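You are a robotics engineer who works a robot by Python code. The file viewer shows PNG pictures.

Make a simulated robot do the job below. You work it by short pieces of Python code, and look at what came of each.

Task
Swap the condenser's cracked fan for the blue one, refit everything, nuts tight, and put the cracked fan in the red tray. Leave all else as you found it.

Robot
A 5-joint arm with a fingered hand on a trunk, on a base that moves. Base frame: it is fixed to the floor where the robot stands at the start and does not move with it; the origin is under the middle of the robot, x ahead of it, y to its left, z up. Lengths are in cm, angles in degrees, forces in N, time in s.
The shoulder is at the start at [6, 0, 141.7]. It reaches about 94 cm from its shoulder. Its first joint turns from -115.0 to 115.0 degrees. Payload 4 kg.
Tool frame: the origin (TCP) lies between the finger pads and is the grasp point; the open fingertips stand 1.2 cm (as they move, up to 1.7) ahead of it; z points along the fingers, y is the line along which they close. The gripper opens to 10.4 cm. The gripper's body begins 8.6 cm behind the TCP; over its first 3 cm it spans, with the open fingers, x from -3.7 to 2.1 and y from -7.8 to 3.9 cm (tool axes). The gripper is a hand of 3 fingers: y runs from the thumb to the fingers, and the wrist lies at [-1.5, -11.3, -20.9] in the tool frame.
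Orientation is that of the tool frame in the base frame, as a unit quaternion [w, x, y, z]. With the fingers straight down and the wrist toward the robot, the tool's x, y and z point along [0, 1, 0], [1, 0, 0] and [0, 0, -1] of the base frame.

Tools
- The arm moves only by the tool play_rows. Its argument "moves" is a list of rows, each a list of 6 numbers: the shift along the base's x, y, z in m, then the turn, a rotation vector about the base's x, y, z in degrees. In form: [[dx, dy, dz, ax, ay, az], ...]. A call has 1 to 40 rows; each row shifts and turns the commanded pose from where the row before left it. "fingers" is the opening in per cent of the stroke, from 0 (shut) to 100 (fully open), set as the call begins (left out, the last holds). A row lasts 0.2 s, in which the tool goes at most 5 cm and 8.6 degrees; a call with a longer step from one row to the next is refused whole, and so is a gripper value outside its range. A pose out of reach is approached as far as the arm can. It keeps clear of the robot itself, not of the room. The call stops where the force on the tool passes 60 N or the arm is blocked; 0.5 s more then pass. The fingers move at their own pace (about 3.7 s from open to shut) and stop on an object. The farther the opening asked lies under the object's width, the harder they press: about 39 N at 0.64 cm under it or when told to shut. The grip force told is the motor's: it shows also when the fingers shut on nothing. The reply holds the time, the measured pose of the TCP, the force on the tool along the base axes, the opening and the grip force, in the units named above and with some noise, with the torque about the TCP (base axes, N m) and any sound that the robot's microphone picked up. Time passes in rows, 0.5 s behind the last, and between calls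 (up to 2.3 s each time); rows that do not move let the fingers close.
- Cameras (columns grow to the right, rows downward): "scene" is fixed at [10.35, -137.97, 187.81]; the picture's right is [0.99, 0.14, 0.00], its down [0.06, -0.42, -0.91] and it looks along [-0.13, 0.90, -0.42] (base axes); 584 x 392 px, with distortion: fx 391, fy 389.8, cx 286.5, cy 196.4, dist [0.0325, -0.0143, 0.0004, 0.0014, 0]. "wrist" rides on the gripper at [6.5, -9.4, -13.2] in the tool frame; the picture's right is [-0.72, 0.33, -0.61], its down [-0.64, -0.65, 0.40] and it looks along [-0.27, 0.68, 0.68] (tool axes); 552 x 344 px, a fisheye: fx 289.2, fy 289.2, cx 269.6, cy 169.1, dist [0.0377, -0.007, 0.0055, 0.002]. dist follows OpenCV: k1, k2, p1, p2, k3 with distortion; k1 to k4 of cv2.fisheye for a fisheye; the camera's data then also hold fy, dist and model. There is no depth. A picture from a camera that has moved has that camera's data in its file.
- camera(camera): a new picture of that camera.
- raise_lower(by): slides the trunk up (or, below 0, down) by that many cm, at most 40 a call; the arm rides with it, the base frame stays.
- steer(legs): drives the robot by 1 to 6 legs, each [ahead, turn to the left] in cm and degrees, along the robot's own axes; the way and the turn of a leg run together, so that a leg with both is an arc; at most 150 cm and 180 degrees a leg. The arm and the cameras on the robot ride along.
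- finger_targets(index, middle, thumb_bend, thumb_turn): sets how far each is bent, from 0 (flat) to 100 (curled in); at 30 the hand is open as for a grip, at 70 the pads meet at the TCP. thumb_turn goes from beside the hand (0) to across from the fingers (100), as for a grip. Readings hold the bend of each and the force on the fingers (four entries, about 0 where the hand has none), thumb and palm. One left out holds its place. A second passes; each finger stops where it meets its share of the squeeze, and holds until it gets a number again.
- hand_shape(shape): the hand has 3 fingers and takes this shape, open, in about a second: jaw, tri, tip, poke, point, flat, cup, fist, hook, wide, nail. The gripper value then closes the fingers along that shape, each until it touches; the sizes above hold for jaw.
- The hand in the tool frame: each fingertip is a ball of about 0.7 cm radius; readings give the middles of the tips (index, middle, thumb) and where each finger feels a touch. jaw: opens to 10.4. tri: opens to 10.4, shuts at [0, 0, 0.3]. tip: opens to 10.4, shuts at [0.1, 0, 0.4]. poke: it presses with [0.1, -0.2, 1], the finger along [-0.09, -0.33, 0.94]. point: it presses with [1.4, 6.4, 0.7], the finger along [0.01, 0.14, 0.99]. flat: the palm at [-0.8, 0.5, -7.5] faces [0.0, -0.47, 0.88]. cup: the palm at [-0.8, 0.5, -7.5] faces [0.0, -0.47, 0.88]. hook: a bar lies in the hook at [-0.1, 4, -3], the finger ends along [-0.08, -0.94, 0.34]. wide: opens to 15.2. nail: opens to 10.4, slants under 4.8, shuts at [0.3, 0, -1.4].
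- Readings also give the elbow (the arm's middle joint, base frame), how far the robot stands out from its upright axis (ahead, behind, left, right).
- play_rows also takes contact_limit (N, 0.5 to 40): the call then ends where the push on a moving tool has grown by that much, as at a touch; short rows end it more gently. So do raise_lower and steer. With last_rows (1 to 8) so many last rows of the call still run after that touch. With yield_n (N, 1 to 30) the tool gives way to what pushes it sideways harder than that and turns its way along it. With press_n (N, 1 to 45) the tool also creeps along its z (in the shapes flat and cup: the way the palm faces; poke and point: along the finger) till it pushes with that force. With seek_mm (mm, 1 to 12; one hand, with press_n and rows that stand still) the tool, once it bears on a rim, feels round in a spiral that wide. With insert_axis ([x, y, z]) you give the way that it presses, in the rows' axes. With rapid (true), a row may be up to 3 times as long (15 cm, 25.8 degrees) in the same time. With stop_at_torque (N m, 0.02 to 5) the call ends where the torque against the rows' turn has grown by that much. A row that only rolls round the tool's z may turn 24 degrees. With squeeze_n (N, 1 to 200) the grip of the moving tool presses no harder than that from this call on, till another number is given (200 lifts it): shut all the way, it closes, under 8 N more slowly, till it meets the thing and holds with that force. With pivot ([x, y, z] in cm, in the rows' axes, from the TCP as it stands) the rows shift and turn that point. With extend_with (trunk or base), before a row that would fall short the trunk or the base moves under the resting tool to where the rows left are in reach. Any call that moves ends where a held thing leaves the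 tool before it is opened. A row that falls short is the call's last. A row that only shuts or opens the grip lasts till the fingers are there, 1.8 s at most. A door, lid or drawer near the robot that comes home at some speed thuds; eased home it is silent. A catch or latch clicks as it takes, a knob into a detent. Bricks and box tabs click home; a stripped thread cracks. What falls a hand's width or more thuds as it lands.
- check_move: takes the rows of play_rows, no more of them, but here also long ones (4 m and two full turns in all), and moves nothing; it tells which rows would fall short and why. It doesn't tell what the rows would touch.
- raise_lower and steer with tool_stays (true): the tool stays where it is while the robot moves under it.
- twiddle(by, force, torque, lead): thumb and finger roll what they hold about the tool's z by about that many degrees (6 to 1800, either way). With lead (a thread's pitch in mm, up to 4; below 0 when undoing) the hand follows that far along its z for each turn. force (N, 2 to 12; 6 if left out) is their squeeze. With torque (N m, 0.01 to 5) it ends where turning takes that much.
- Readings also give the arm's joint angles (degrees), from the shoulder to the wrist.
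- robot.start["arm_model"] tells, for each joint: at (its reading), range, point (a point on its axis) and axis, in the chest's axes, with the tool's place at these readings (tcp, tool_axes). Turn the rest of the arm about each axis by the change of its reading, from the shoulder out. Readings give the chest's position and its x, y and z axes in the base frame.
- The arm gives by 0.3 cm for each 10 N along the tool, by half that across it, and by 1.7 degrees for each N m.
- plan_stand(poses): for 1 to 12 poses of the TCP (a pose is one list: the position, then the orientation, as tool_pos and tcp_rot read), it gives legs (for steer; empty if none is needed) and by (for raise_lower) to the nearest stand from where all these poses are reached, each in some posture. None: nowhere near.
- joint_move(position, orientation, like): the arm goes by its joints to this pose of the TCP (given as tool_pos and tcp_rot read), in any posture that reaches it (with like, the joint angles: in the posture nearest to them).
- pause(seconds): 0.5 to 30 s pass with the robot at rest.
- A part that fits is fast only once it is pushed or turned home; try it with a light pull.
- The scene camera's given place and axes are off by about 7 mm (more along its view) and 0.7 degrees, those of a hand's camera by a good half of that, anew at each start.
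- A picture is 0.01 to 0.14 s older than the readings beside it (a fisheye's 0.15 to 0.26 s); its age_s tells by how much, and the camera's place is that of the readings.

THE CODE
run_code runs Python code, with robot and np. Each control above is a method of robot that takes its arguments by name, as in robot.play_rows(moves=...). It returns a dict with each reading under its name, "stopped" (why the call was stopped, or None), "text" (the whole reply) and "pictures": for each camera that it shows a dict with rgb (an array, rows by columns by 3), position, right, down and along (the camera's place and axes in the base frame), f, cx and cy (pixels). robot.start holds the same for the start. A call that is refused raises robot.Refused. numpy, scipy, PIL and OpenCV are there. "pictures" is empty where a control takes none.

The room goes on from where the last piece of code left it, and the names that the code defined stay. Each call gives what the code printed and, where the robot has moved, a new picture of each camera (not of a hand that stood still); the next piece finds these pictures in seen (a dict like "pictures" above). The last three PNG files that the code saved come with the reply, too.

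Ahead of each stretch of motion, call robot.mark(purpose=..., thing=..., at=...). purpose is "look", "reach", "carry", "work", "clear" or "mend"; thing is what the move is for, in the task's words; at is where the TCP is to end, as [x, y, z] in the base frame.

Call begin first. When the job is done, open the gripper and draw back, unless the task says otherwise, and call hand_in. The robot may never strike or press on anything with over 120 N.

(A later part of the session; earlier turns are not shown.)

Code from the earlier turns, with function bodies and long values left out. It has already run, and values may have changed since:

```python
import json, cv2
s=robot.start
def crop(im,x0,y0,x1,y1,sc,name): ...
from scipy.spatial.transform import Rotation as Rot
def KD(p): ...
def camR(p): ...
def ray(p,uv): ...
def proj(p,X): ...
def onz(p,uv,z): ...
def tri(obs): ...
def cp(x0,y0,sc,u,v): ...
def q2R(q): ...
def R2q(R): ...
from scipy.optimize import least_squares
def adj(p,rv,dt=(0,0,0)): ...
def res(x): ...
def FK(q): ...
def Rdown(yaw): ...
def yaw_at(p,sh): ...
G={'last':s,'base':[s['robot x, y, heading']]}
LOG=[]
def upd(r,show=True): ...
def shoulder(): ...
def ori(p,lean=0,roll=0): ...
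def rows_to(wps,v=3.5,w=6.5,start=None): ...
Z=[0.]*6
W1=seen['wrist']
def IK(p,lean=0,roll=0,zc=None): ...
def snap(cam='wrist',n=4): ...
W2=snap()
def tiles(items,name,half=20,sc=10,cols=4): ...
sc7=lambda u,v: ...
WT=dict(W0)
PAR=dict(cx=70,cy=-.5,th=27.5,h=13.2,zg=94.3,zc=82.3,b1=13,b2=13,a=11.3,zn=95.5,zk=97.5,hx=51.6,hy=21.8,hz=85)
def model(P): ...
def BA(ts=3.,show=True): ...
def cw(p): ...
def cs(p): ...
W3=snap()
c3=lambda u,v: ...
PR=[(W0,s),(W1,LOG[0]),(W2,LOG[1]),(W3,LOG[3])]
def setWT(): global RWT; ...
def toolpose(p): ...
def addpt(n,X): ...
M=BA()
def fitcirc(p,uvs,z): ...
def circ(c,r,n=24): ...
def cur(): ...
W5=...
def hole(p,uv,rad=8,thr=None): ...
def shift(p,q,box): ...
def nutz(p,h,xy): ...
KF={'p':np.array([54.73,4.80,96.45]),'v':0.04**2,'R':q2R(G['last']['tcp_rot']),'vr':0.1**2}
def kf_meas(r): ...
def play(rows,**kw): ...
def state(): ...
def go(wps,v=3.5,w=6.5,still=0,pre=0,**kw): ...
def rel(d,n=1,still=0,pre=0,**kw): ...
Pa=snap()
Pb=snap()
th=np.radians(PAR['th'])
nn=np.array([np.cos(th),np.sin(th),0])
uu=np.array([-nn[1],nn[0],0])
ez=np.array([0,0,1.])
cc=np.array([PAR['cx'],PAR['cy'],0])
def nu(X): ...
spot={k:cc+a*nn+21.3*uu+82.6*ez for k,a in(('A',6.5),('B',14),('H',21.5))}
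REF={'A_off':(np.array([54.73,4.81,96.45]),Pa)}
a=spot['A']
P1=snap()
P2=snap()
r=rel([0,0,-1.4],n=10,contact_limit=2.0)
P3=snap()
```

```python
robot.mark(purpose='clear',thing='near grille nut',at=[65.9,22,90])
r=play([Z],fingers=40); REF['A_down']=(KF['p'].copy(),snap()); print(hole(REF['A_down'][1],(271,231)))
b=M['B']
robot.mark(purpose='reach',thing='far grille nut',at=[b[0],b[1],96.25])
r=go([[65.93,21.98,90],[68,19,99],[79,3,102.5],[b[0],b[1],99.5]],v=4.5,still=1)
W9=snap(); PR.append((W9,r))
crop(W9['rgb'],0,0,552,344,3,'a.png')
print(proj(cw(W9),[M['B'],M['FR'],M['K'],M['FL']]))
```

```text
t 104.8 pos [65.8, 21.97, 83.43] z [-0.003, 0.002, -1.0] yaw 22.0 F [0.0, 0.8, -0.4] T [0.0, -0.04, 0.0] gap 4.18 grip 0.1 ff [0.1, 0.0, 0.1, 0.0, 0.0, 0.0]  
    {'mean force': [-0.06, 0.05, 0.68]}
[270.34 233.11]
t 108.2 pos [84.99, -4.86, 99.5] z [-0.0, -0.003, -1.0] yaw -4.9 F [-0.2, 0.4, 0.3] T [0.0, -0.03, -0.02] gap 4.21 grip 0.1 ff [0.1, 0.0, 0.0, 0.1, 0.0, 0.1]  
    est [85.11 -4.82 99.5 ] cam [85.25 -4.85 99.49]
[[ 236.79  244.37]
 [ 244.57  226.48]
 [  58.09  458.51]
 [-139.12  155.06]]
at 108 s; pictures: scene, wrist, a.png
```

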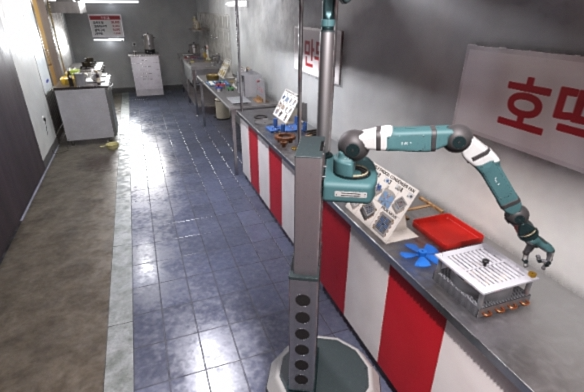

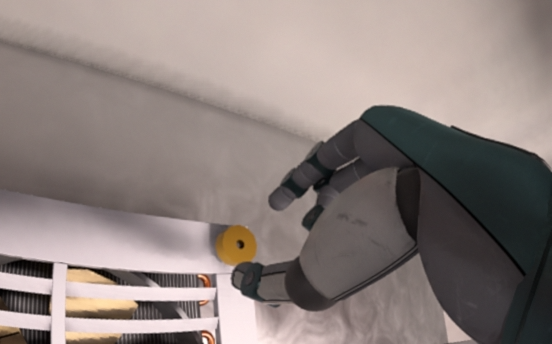

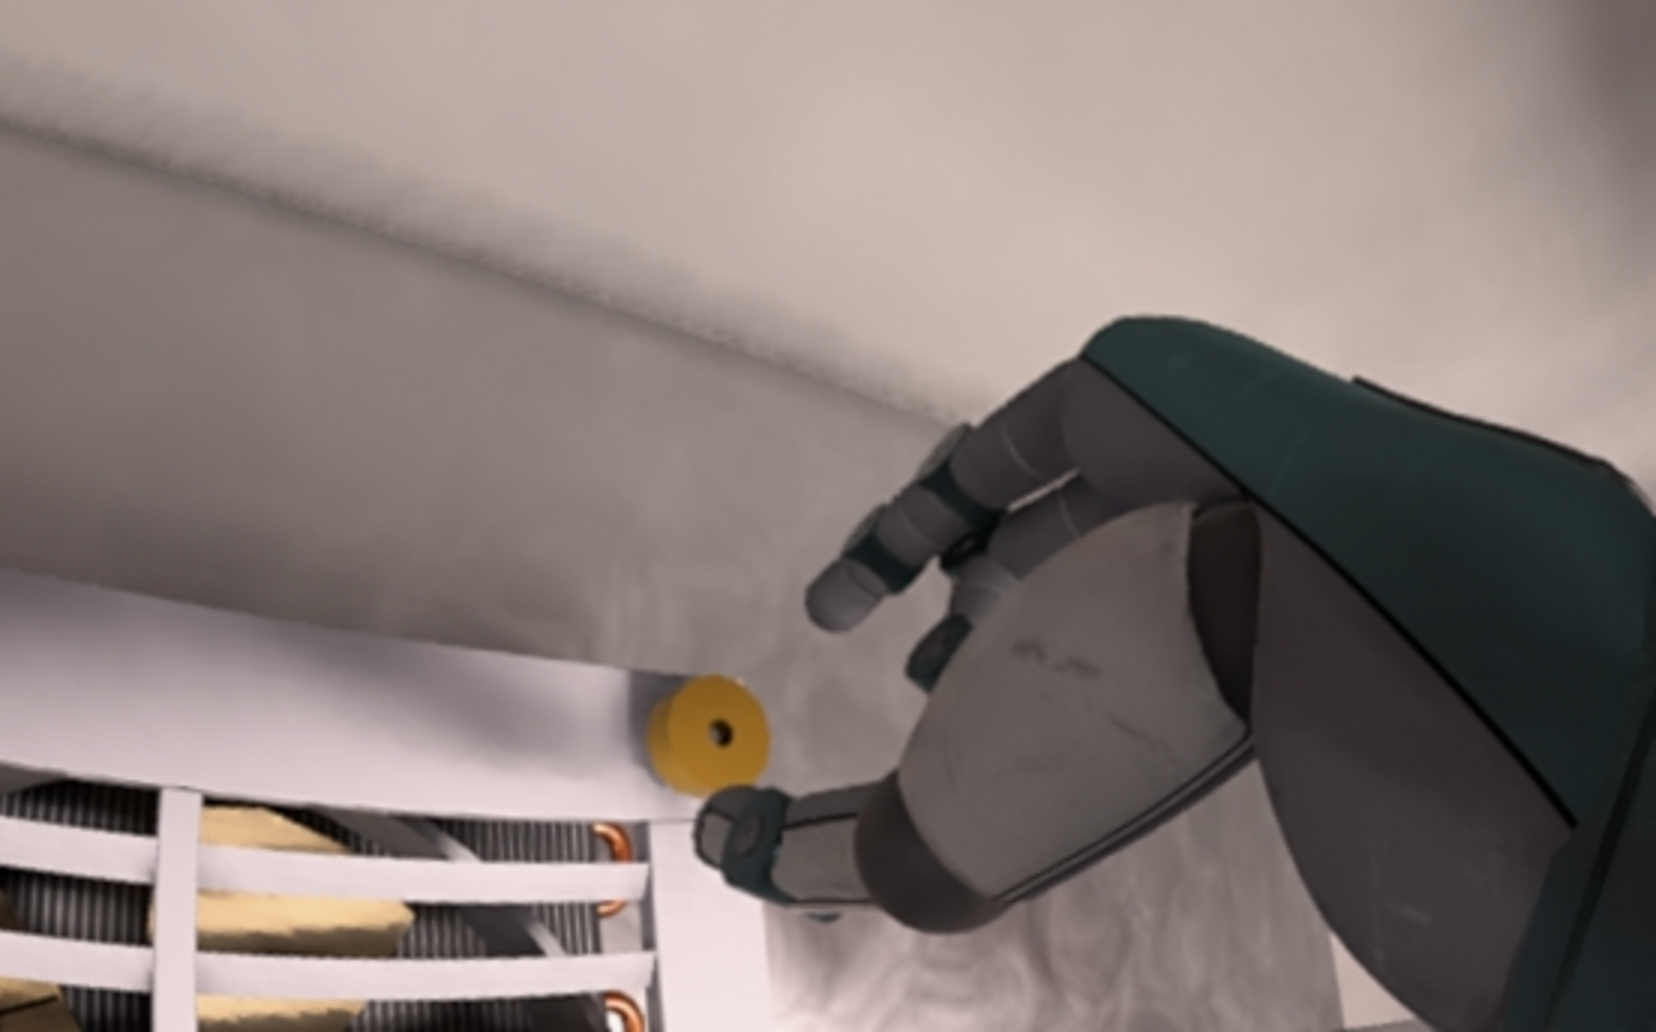

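```python
def at(p,pos,R):
    q=dict(p); q['position']=np.array(pos)+R.apply(WT['position']); q['right'],q['down'],q['along']=(R*RWT).as_matrix().T; return q
def ksnap(n=4): return at(snap('wrist',n),KF['p'].copy(),KF['R'])
PR+= [(Pb,LOG[-6]),(P1,LOG[-5]),(P2,LOG[-4]),(P3,LOG[-3])]
setWT()
print([r['tool_pos'] for p,r in PR])
W9k=at(W9,KF['p'],KF['R']); hB=hole(W9,(240,244),7); print(hB)
W5k=at(W5,[54.73,4.79,96.12],q2R(LOG[5]['tcp_rot'])); W3k=at(W3,[54.70,4.93,100.03],q2R(LOG[3]['tcp_rot']))
for z in (96.1,96.2,96.3): print(onz(cw(W9k),(239.9,243.9),z),onz(cw(W5k),(269.5,231.8),z),onz(cw(W3k),(235,246),z))
for z in (0,-.1,-.2,-.3): print(onz(cw(WT),(269.4,233.7),z))
tiles([(W9,(239.9,243.9)),(W5,(269.5,231.8))],'a.png',half=30)
```

```text
[  6.48  -9.37 -13.23] [0.08 0.09 0.07]
[[31.01, -13.76, 95.61], [40.85, -13.76, 95.6], [56.2, 5.59, 108.91], [54.7, 4.94, 100.05], [54.72, 4.79, 96.13], [54.72, 4.77, 96.15], [84.99, -4.86, 99.5], [54.69, 4.83, 96.86], [54.8, 4.9, 98.51], [65.93, 21.98, 84.72], [65.87, 22.03, 83.62]]
[240.33 243.77]
[85.32 -5.05 96.1 ] [54.91  4.67 96.1 ] [54.88  4.76 96.1 ]
[85.26 -5.   96.2 ] [54.83  4.71 96.2 ] [54.82  4.8  96.2 ]
[85.21 -4.96 96.3 ] [54.76  4.76 96.3 ] [54.76  4.84 96.3 ]
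[-0.17  0.04  0.  ]
[-0.12 -0.03 -0.1 ]
[-0.06 -0.1  -0.2 ]
[-0.01 -0.17 -0.3 ]
at 108 s; pictures: a.png
```

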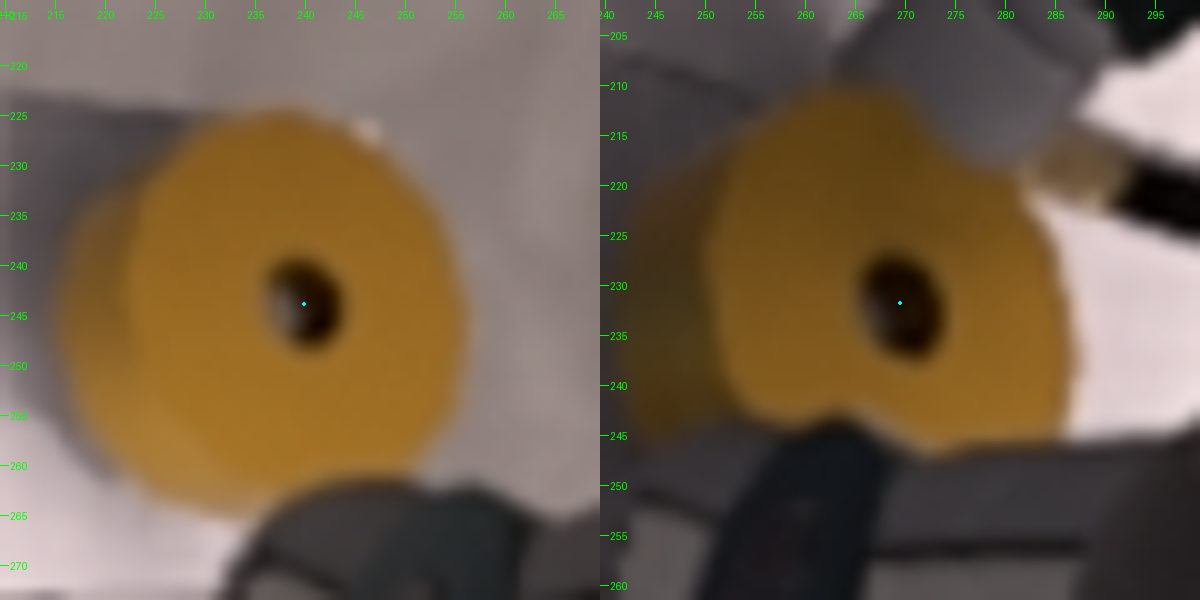

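```python
r=go([[85.24,-4.93,96.25]],v=1.0,fingers=35,contact_limit=4,still=1)
HB=[ksnap()]; print(hole(HB[0],(269,232)))
if not r['stopped']:
    robot.mark(purpose='work',thing='far grille nut',at=[85.24,-4.93,96.25])
    r=upd(robot.twiddle(by=-350,force=9)); HB.append(ksnap()); print(hole(HB[-1],(269,232)))
tiles([(p,(262,228),[]) for p in HB],'a.png',half=50,sc=8)
```

```text
t 109.9 pos [85.24, -4.91, 96.2] z [0.001, -0.004, -1.0] yaw -4.9 F [-0.4, 0.2, -0.2] T [0.03, -0.04, 0.04] gap 3.71 grip 0.1 ff [0.0, 0.0, 0.1, 0.0, 0.0, 0.0]  
    est [85.23 -4.92 96.22] cam [85.16 -4.9  96.14]
[261.26 234.42]
t 136.5 pos [85.23, -4.92, 96.21] z [0.001, -0.004, -1.0] yaw -4.9 F [1.0, -0.2, -0.3] T [-0.03, 0.01, 0.03] gap 3.05 grip 0.0 ff [0.0, 0.0, 0.0, 0.0, 0.0, 0.1]  
    {'mean force': [1.06, 0.0, 0.07], 'fingers rolled': -348.0, 'strokes': 12}
[265.04 232.93]
at 137 s; pictures: scene, wrist, a.png
```

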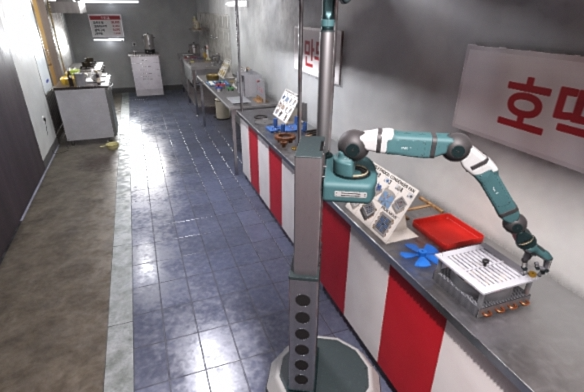

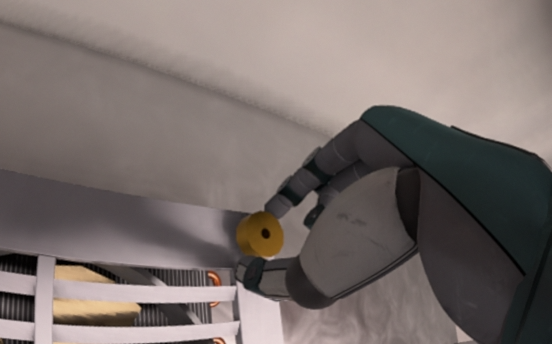

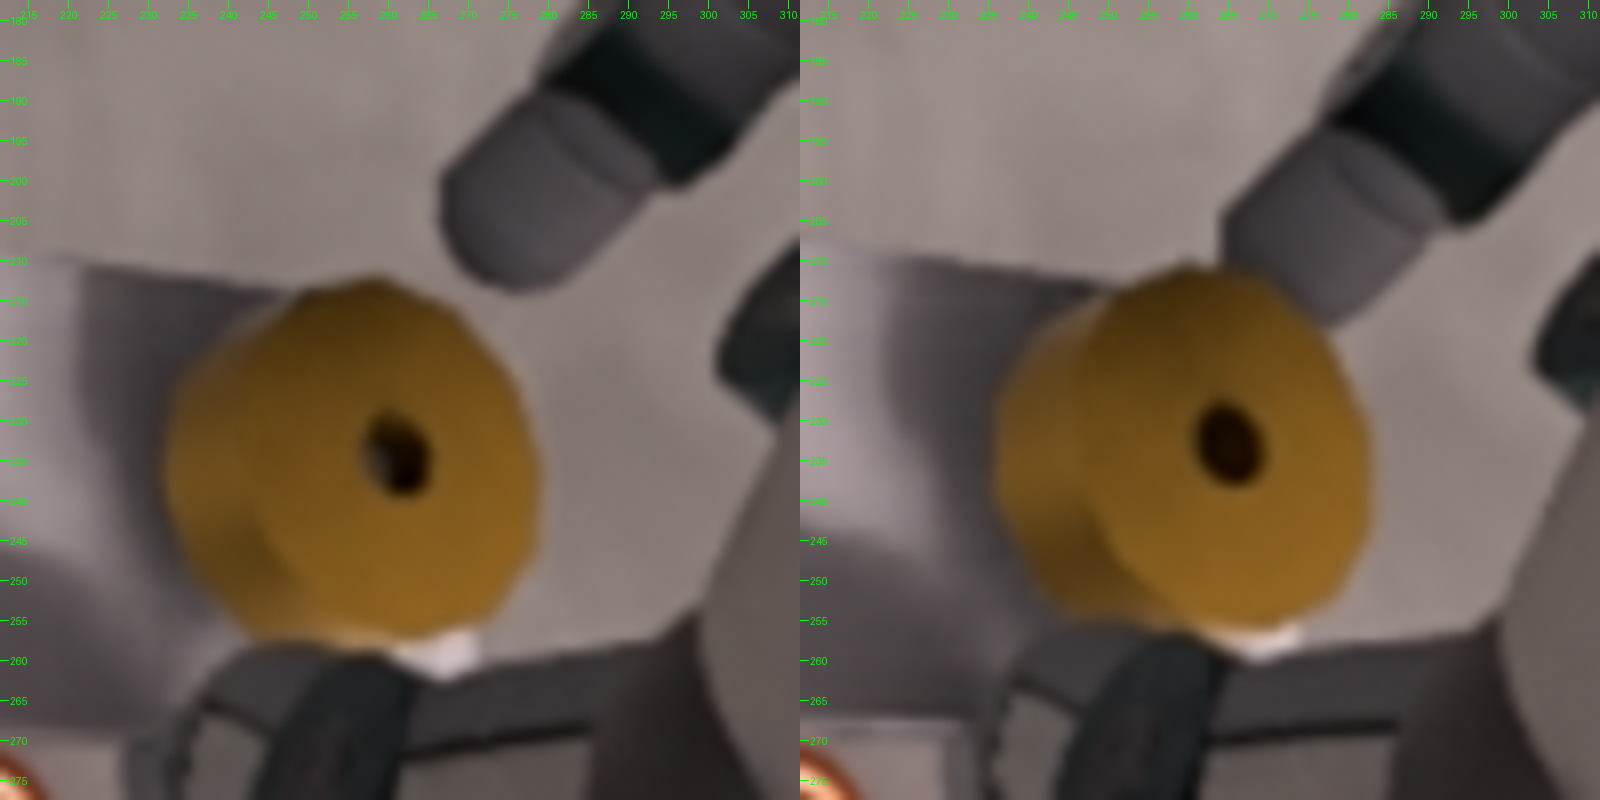

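```python
print(G['last']['fingertips'])
p=ksnap(); h=hole(p,(266,233)); print(h)
for z in (96.25,96.35,96.45): print(onz(cw(p),h,z),KF['R'].inv().apply(onz(cw(p),h,z)-KF['p']))
print(shift(HB[0],HB[1],(20,255,225,335)))
def edgepts(p,c,a0,a1,r0,r1,n=40,ch=None):
    im=p['rgb'].astype(np.float32); out=[]
    for a in np.radians(np.linspace(a0,a1,n)):
        rr=np.arange(r0,r1,0.1); x=(c[0]+rr*np.cos(a)).astype(np.float32); y=(c[1]+rr*np.sin(a)).astype(np.float32)
        v=cv2.remap(im,x[None],y[None],cv2.INTER_CUBIC)[0]; v=v if ch is None else (v@np.array(ch))[:,None]
        g=np.linalg.norm(v[10:]-v[:-10],axis=1); i=np.argmax(g)+5; out.append((x[i],y[i]))
    return np.array(out)
```

```text
[[0.06, 2.11, 0.41], [-0.87, -0.27, -4.93], [0.01, -2.54, 0.3]]
[265.03 232.93]
[85.11 -4.78 96.25] [ 0.13 -0.13 -0.03]
[85.05 -4.72 96.35] [ 0.18 -0.2  -0.13]
[84.98 -4.66 96.45] [ 0.24 -0.27 -0.23]
[ 1.04 -0.08]
at 137 s; pictures: none, as the robot has not moved
```

```python
robot.mark(purpose='work',thing='far grille nut',at=[85.05,-4.66,96.4])
rel(np.array([85.05,-4.66,96.38])-KF['p'])
for i in range(2):
    r=upd(robot.twiddle(by=-350,force=6)); HB.append(ksnap()); print(hole(HB[-1],(269,232)),r['fingertips'])
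    if r['stopped']: break
tiles([(p,(262,228),[]) for p in HB[-2:]],'a.png',half=50,sc=8)
```

```text
t 137.2 pos [85.01, -4.7, 96.35] z [0.001, -0.001, -1.0] yaw -4.9 F [-0.8, -0.6, -0.1] T [-0.02, 0.01, 0.0] gap 2.96 grip 0.0 ff [0.0, 0.0, 0.0, 0.0, 0.0, 0.1]  
    est [85.04 -4.68 96.38] cam [85.07 -4.81 96.46]
t 163.6 pos [85.04, -4.7, 96.36] z [0.001, -0.001, -1.0] yaw -4.9 F [-0.4, -0.2, 0.5] T [0.0, 0.03, 0.02] gap 2.84 grip 0.0 ff [0.0, 0.0, 0.0, 0.0, 0.1, 0.1]  
    {'mean force': [1.1, 0.02, 0.05], 'fingers rolled': -347.0, 'strokes': 12}
[268.41 232.53] [[0.03, 2.2, 0.53], [-0.8, -0.45, -4.9], [0.0, -2.27, 0.26]]
t 189.9 pos [85.04, -4.68, 96.36] z [0.001, -0.001, -1.0] yaw -4.9 F [-0.2, 0.4, -0.9] T [-0.01, -0.02, 0.03] gap 3.31 grip 0.0 ff [0.0, 0.1, 0.0, 0.0, 0.1, 0.0]  
    {'mean force': [0.98, 0.38, 0.3], 'fingers rolled': -349.0, 'strokes': 12}
[270.03 232.15] [[-0.05, 2.36, 0.37], [-0.91, -0.34, -4.87], [0.03, -2.39, 0.32]]
at 190 s; pictures: scene, wrist, a.png
```

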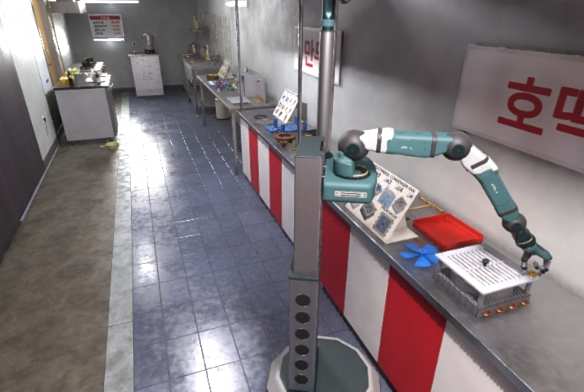

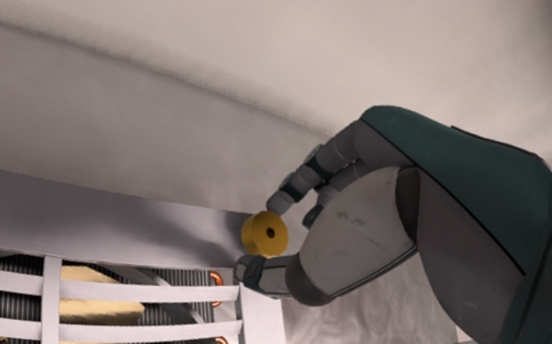

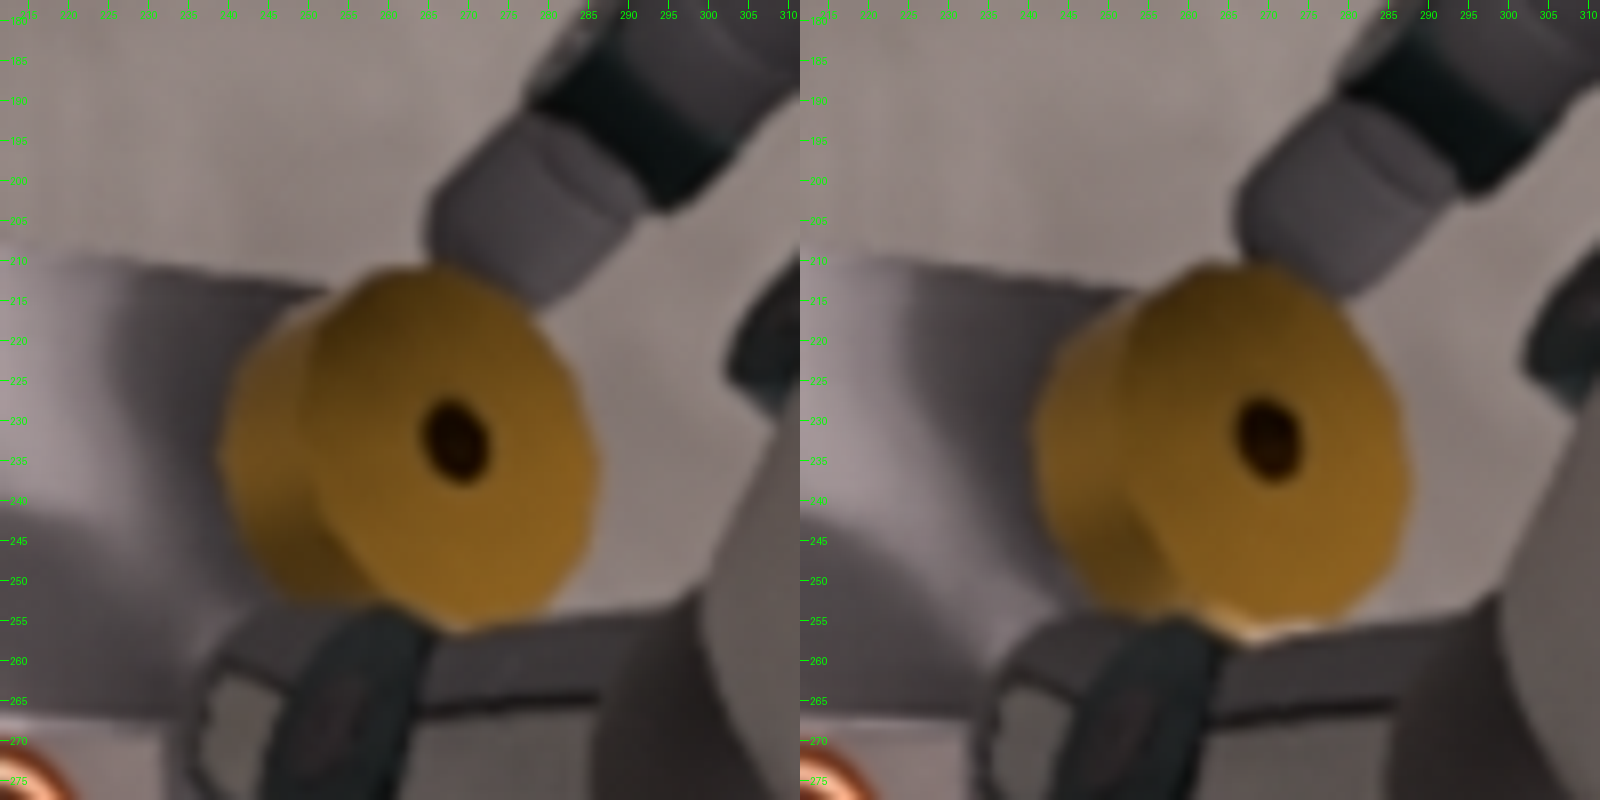

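```python
r=play([Z],fingers=0,squeeze_n=5); print(r['fingertips'])
Pa=ksnap(); REF['B_off']=(KF['p'].copy(),Pa)
r=rel([0,0,0.4],n=4,still=2,contact_limit=3); print(r['fingertips'])
Pb=ksnap()
print(hole(Pa,(271,231)),hole(Pb,(271,231)))
tiles([(p,(262,228),[]) for p in (Pa,Pb)],'a.png',half=50,sc=8)
```

```text
t 191.2 pos [85.05, -4.68, 96.36] z [0.001, -0.001, -1.0] yaw -4.9 F [0.1, 0.1, 0.2] T [-0.03, 0.05, 0.02] gap 2.26 grip 4.9 ff [4.8, 0.1, 0.1, 0.0, 4.5, 0.0]  
    {'mean force': [0.13, -0.05, 0.05], 'touch': [[-0.02, 1.31, 0.38], None, [-0.03, -1.25, 0.32]]}
[[0.01, 1.77, 0.37], [-0.78, -0.3, -5.21], [0.01, -1.92, 0.34]]
t 192.4 pos [85.06, -4.68, 96.38] z [0.001, -0.001, -1.0] yaw -4.9 F [-0.4, -0.6, -0.6] T [0.02, 0.02, -0.02] gap 2.19 grip 5.1 ff [4.4, 0.0, 0.0, 0.1, 4.6, 0.0] STOP stopped in row 3: the force on the tool changed by as much as was asked; the commanded pose now lies on the row's line, as far along as the tool got
    {'touch': [[0.05, 1.35, 0.38], None, [-0.03, -1.3, 0.29]], 'stopped in row 3': "the force on the tool changed by as much as was asked; the commanded pose now lies on the row's line, as far along as the tool got"}
    est [85.09 -4.7  96.4 ] cam [85.15 -4.75 96.42]
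[[0.01, 1.77, 0.37], [-0.82, -0.19, -5.78], [0.01, -1.92, 0.34]]
[269.95 232.76] [269.57 232.94]
at 192 s; pictures: scene, wrist, a.png
```

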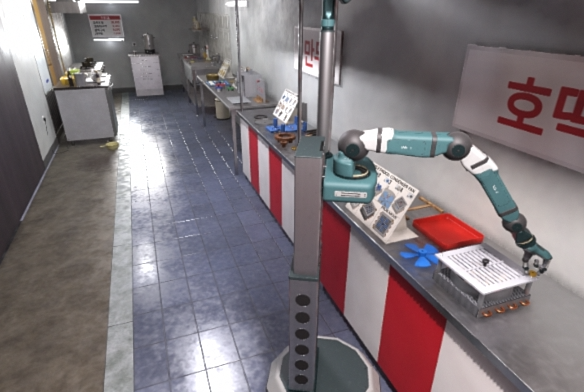

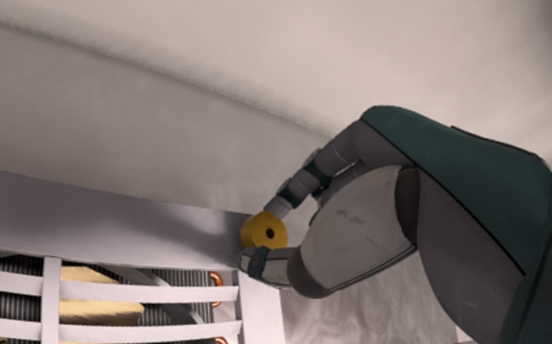

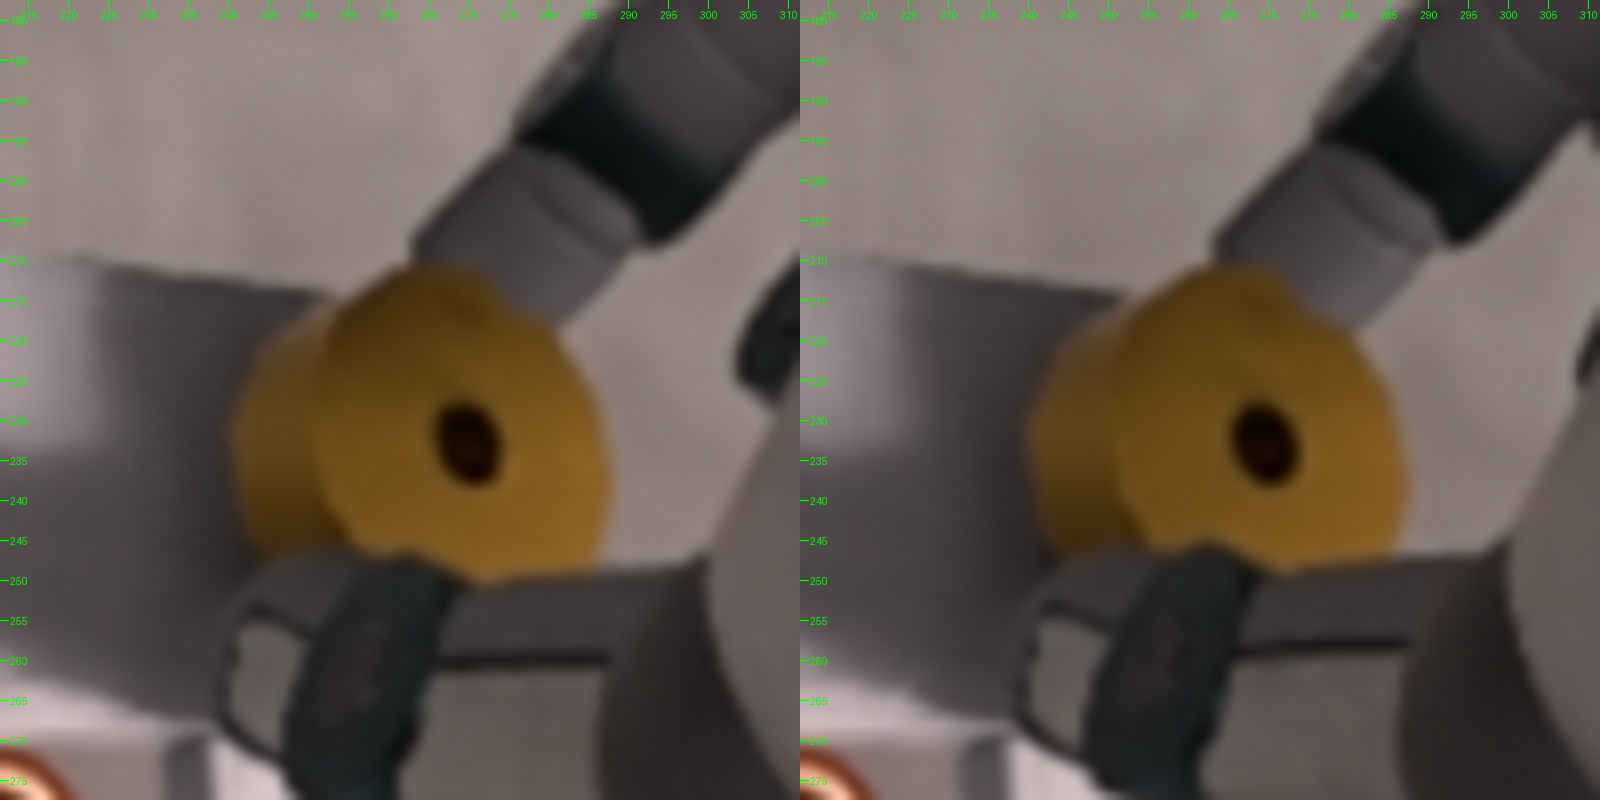

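```python
KF['p']=np.array([85.05,-4.69,96.40]); KF['v']=0.04**2
r=upd(robot.twiddle(by=-130,force=6)); HB.append(ksnap()); print(hole(HB[-1],(269,232)),r['fingertips'])
r=play([Z],fingers=0,squeeze_n=5); print(r['fingertips'])
Pa=ksnap(); REF['B_off']=(KF['p'].copy(),Pa)
r=rel([0,0,0.4],n=4,contact_limit=3); print(r['fingertips'])
Pb=ksnap()
print(hole(Pa,(271,231)),hole(Pb,(271,231)))
tiles([(p,(262,228),[]) for p in (Pa,Pb)],'a.png',half=50,sc=8)
```

```text
t 203.2 pos [85.06, -4.66, 96.47] z [0.001, -0.001, -1.0] yaw -4.9 F [0.2, 0.2, 0.3] T [0.0, 0.0, 0.02] gap 2.99 grip 0.1 ff [0.0, 0.1, 0.0, 0.0, 0.0, 0.0]  
    {'fingers rolled': -130.0, 'strokes': 5}
[270.02 233.17] [[0.04, 2.32, 0.4], [-0.82, -0.31, -4.93], [0.07, -2.33, 0.27]]
t 204.3 pos [85.06, -4.64, 96.45] z [0.001, -0.001, -1.0] yaw -4.9 F [0.4, 0.3, -0.6] T [-0.01, 0.03, 0.02] gap 2.23 grip 4.9 ff [4.8, 0.0, 0.0, 0.0, 4.8, 0.1]  
    {'mean force': [0.14, -0.03, -0.24], 'touch': [[0.07, 1.33, 0.43], None, [-0.06, -1.28, 0.33]]}
[[-0.06, 1.81, 0.35], [-0.86, -0.36, -5.09], [-0.03, -1.76, 0.3]]
t 205.5 pos [85.16, -4.63, 96.81] z [0.001, -0.001, -1.0] yaw -4.9 F [-0.1, 0.2, -0.4] T [-0.03, 0.05, -0.05] gap 2.13 grip 4.9 ff [5.0, 0.0, 0.1, 0.0, 5.0, 0.0]  
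    {'touch': [[0.09, 1.3, 0.41], None, [-0.13, -1.23, 0.3]]}
    est [85.08 -4.68 96.8 ] cam [85.16 -4.64 96.76]
[[0.12, 1.79, 0.43], [-0.9, -0.31, -5.79], [0.02, -1.9, 0.36]]
[269.73 233.34] [269.87 233.62]
at 205 s; pictures: scene, wrist, a.png
```

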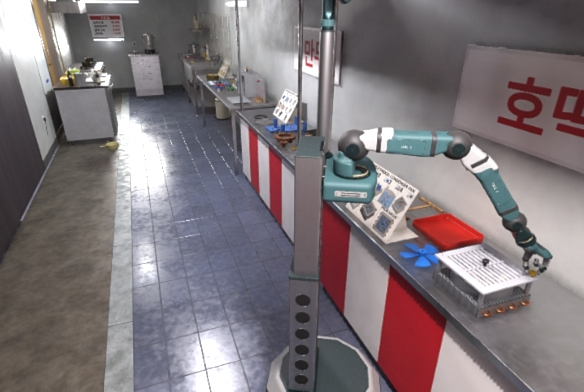

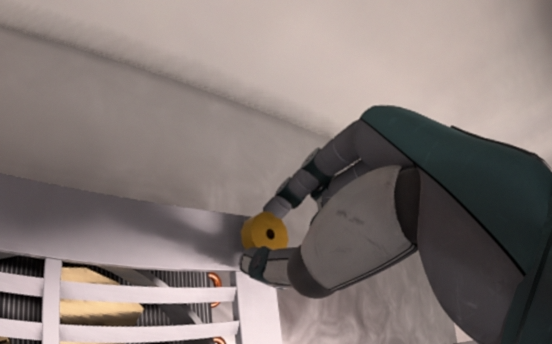

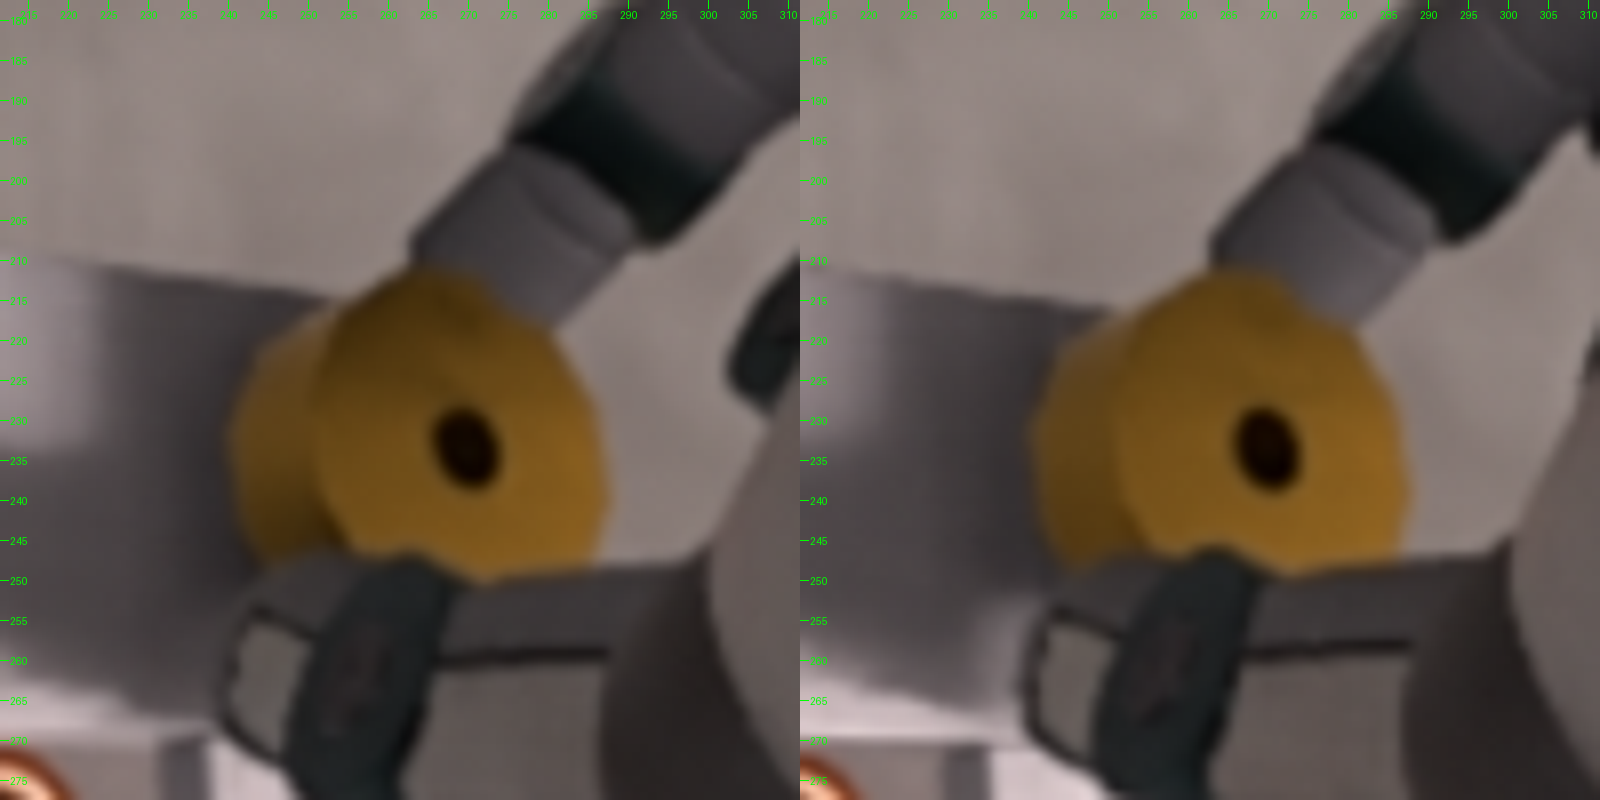

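```python
REF['B_off']=(np.array([85.07,-4.66,96.44]),Pa)
a=spot['B']
robot.mark(purpose='carry',thing='far grille nut',at=[a[0],a[1],83.5])
p=KF['p']
r=go([[p[0],p[1],98.6],[83,0,100.5],[74,23,97.5],[a[0],a[1],91],[a[0],a[1],84.2]],v=3.5)
r=rel([0,0,-0.75],n=5,contact_limit=2.0)
P3=snap(); print(hole(P3,(271,231)))
```

```text
t 209.6 pos [72.39, 25.51, 84.27] z [-0.004, -0.002, -1.0] yaw 22.8 F [-0.1, 0.4, -1.0] T [-0.01, 0.0, -0.03] gap 2.07 grip 5.7 ff [4.6, 0.1, 0.1, 0.0, 4.6, 0.1]  
    {'touch': [[-0.02, 1.34, 0.45], None, [-0.11, -1.29, 0.29]]}
    est [72.46 25.43 84.25] cam [72.41 25.35 84.31]
t 210.9 pos [72.42, 25.32, 83.53] z [-0.004, -0.002, -1.0] yaw 22.8 F [0.0, -0.5, 0.4] T [-0.01, 0.0, -0.01] gap 2.07 grip 5.0 ff [4.6, 0.0, 0.0, 0.0, 4.5, 0.0]  
    {'touch': [[-0.02, 1.27, 0.42], None, [-0.11, -1.34, 0.27]]}
    est [72.46 25.4  83.51] cam [72.51 25.41 83.51]
[270.31 233.82]
at 211 s; pictures: scene, wrist
```

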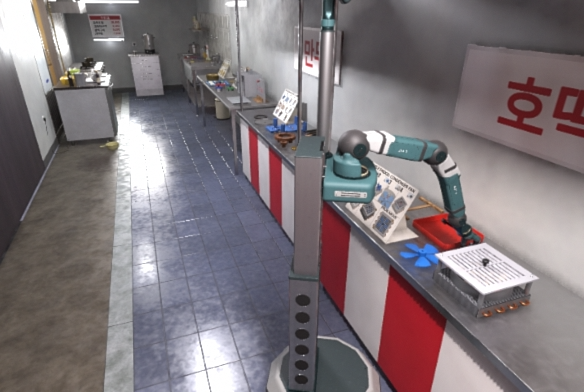

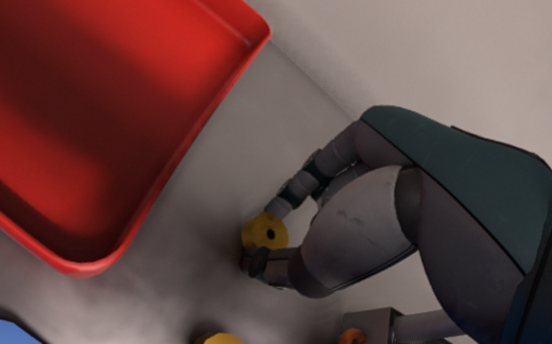

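```python
robot.mark(purpose='clear',thing='far grille nut',at=[72.5,25.4,90])
r=play([Z],fingers=40); REF['B_down']=(KF['p'].copy(),ksnap()); print(hole(REF['B_down'][1],(271,231)))
K=np.array([69.92,0.07,97.2]); p=KF['p']
robot.mark(purpose='reach',thing='grille knob',at=[69.9,0.1,97])
r=go([[p[0],p[1],90],[72,21,99],[70.3,6,103],[K[0],K[1],101.5]],v=4.5)
r=upd(robot.hand_shape(shape='tri')); print(r['fingertips']); kf_meas(r)
WK=ksnap(); crop(WK['rgb'],0,0,552,344,3,'a.png')
print(proj(cw(WK),[K]))
```

```text
t 212.4 pos [72.44, 25.33, 83.58] z [-0.001, -0.002, -1.0] yaw 22.8 F [0.5, 1.0, -0.2] T [0.01, 0.01, 0.0] gap 4.12 grip 0.0 ff [0.1, 0.1, 0.0, 0.1, 0.1, 0.0]  
    {'mean force': [-0.03, -0.13, -0.11]}
[269.29 234.26]
t 215.8 pos [69.97, 0.12, 101.68] z [0.004, 0.001, -1.0] yaw -1.8 F [0.0, 0.5, -0.6] T [0.01, -0.02, 0.02] gap 4.08 grip 0.0 ff [0.1, 0.0, 0.0, 0.0, 0.0, 0.0]  
    est [ 69.96   0.08 101.59] cam [ 70.04   0.04 101.64]
t 216.7 pos [69.97, 0.12, 101.67] z [0.004, 0.001, -1.0] yaw -1.8 F [0.5, -0.2, -0.2] T [0.02, 0.0, -0.01] gap 9.29 grip 0.0 ff [0.0, 0.0, 0.1, 0.0, 0.0, 0.0]  
[[0.81, 5.83, 0.22], [-0.95, 5.4, 0.44], [-0.06, -5.94, 0.14]]
    est [ 69.97   0.09 101.62] cam [ 70.04   0.06 101.63]
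[[228.58 248.81]]
at 217 s; pictures: scene, wrist, a.png
```

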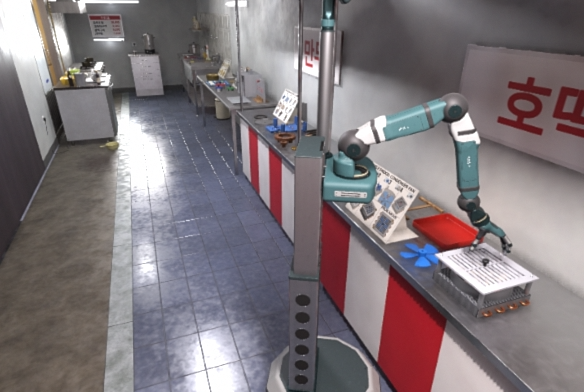

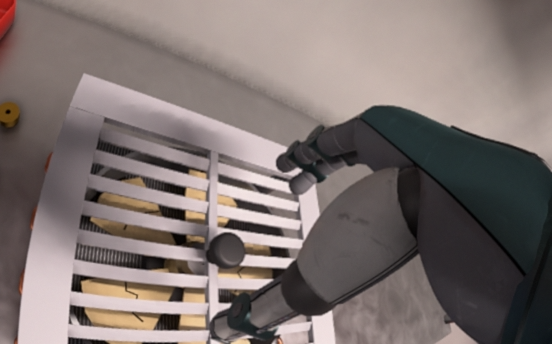

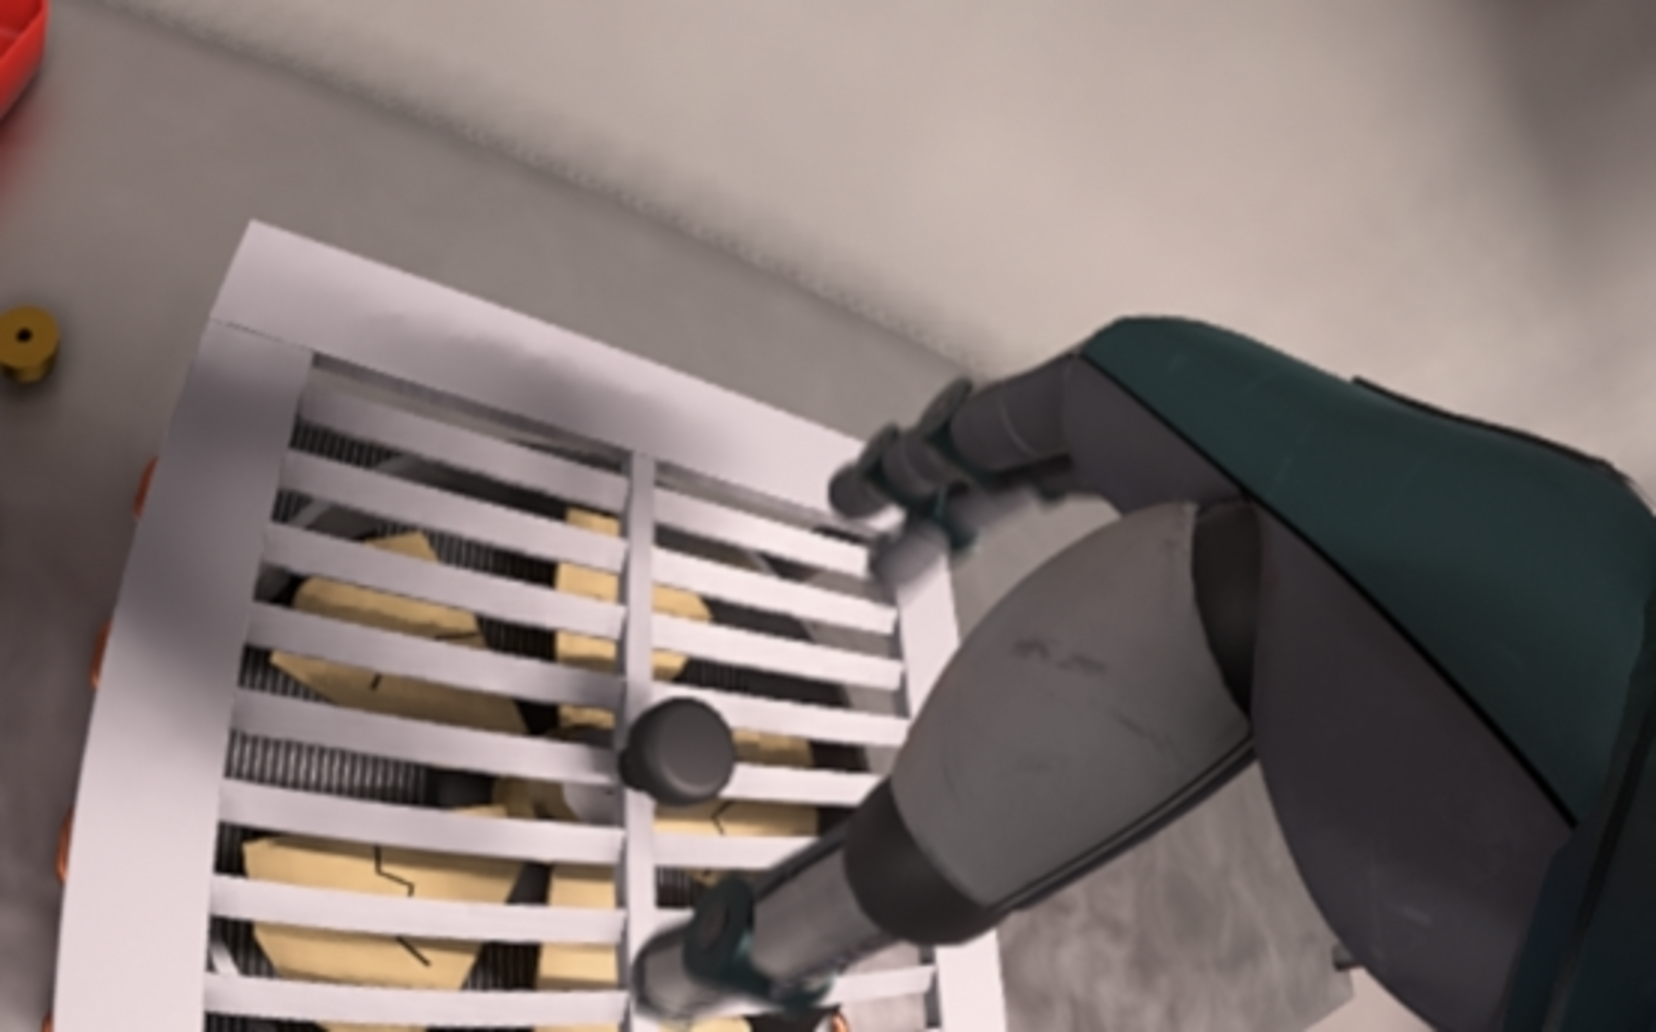

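```python
WK2=ksnap(); print(shift(WK,WK2,(20,60,200,330)))
pts=np.r_[circ([69.92,0.07,97.1],1.3),circ([69.92,0.07,96.2],1.3),circ([69.92,0.07,94.8],.55,12)]
tiles([(WK2,(226,250),proj(cw(WK2),pts)),(W2,(281,205),proj(G['C']['W2'],pts)),(W1,proj(G['C']['W1'],[69.92,.07,95])[0],proj(G['C']['W1'],pts)),(WK2,(20,115),[])],'a.png',half=25,sc=10,cols=2)
for p in [(84,-32,85),(84,-32,99),(79.2,28.85,83.5),(68,45,86),(69.9,0,102),(51.6,22.4,102)]:
    print(p,[IK(p,zc=z) for z in (141.7,131,128)])
```

```text
[-0.02 -0.03]
(84, -32, 85) [(array([ 26.32, 113.62,  12.29,  14.95,   0.06]), 2.24), (array([26.29, 94.01, 34.16, 14.82, -0.02]), 0.01), (array([26.29, 87.71, 41.84, 13.44, -0.02]), 0.01)]
(84, -32, 99) [(array([26.29, 87.15, 42.46, 13.38, -0.02]), 0.01), (array([26.29, 71.11, 56.22, 15.66, -0.02]), 0.01), (array([26.29, 67.49, 58.14, 17.36, -0.02]), 0.01)]
(79.2, 28.85, 83.5) [(array([-23.34, 107.92,  28.85,   6.22,  -0.02]), 0.01), (array([-23.34,  84.08,  59.61,  -0.69,  -0.02]), 0.01), (array([-23.34,  79.2 ,  64.26,  -0.46,  -0.02]), 0.01)]
(68, 45, 86) [(array([-39.66,  98.75,  43.91,   0.34,  -0.02]), 0.01), (array([-39.66,  79.01,  65.92,  -1.94,  -0.02]), 0.01), (array([-39.66,  74.43,  69.79,  -1.23,  -0.02]), 0.01)]
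(69.9, 0, 102) [(array([  1.52,  57.91, 108.75, -23.67,  -0.03]), 0.01), (array([  1.52,  41.23, 115.62, -13.86,  -0.03]), 0.01), (array([  1.52,  36.78, 116.58, -10.37,  -0.03]), 0.01)]
(51.6, 22.4, 102) [(array([-30.2 ,  54.12, 130.21, -41.33,  -0.03]), 0.01), (array([-30.2 ,  33.07, 138.18, -28.25,  -0.03]), 0.01), (array([-30.2 ,  27.08, 139.33, -23.42,  -0.03]), 0.01)]
at 217 s; pictures: a.png
```

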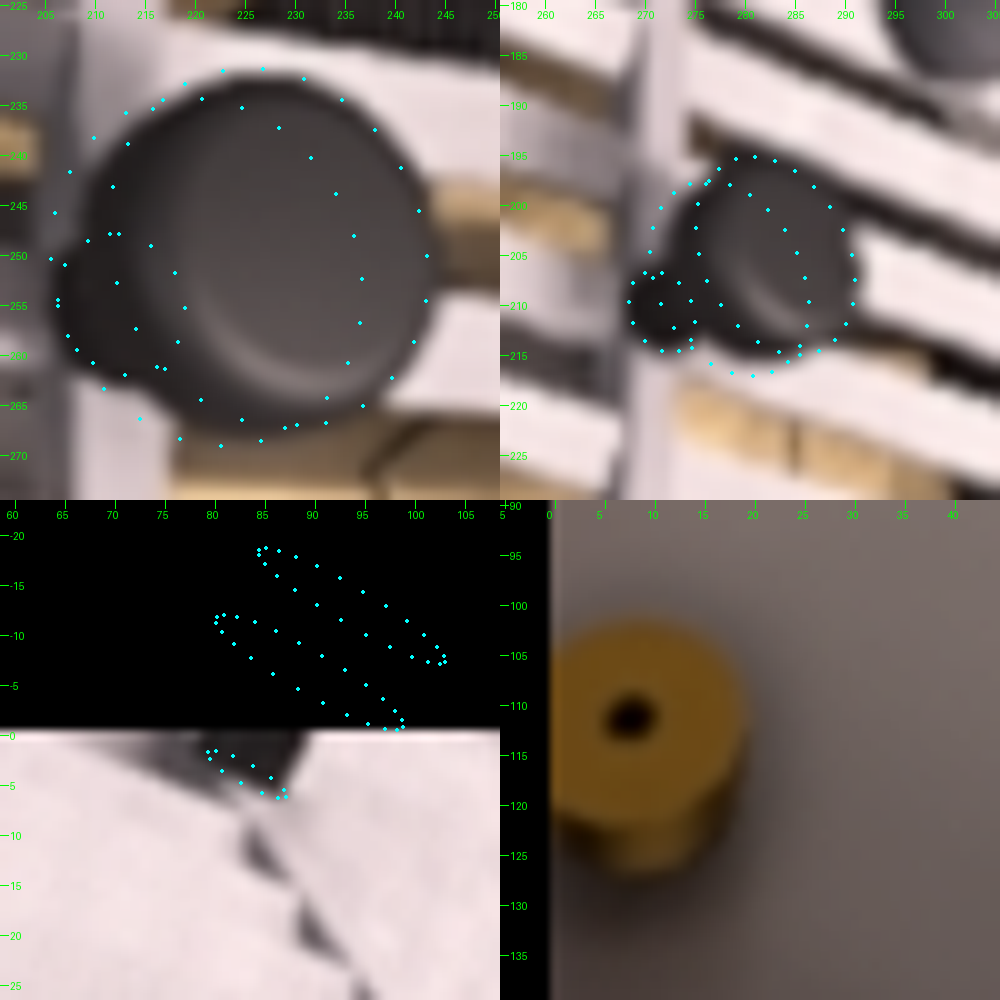

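```python
r=go([[69.94,0.05,97.0]],v=1.0,fingers=38,still=3); print(r['fingertips'])
Ka=ksnap()
r=play([Z,Z],fingers=0,squeeze_n=14); print(r['fingertips'])
Kb=ksnap(); REF['K_on']=(KF['p'].copy(),Kb); REF['K_R']=KF['R']
print(shift(Ka,Kb,(60,60,220,330)))
tiles([(p,(262,228),[]) for p in (Ka,Kb)],'a.png',half=50,sc=8)
```

```text
t 219.1 pos [70.0, -0.08, 97.01] z [0.003, -0.0, -1.0] yaw -1.8 F [0.7, 0.4, 0.0] T [-0.01, 0.03, -0.02] gap 3.98 grip 0.1 ff [0.0, 0.0, 0.1, 0.1, 0.0, 0.0]  
    {'mean force': [0.09, 0.2, -0.16]}
    est [69.95  0.03 96.99] cam [69.97  0.07 96.84]
[[0.95, 2.63, 0.43], [-0.95, 2.71, 0.39], [0.07, -2.73, 0.3]]
t 220.7 pos [70.0, -0.09, 97.03] z [0.003, -0.0, -1.0] yaw -1.8 F [0.9, -0.2, 0.2] T [0.01, -0.01, 0.01] gap 2.02 grip 9.8 ff [3.5, 3.7, 0.1, 0.0, 7.3, 0.0]  
    {'mean force': [0.24, -0.03, 0.24], 'touch': [[0.7, 1.23, 0.43], [-0.7, 1.1, 0.35], [-0.1, -1.24, 0.29]]}
[[0.91, 1.64, 0.41], [-0.84, 1.51, 0.37], [0.04, -1.85, 0.28]]
[-0.27  0.2 ]
at 221 s; pictures: scene, wrist, a.png
```

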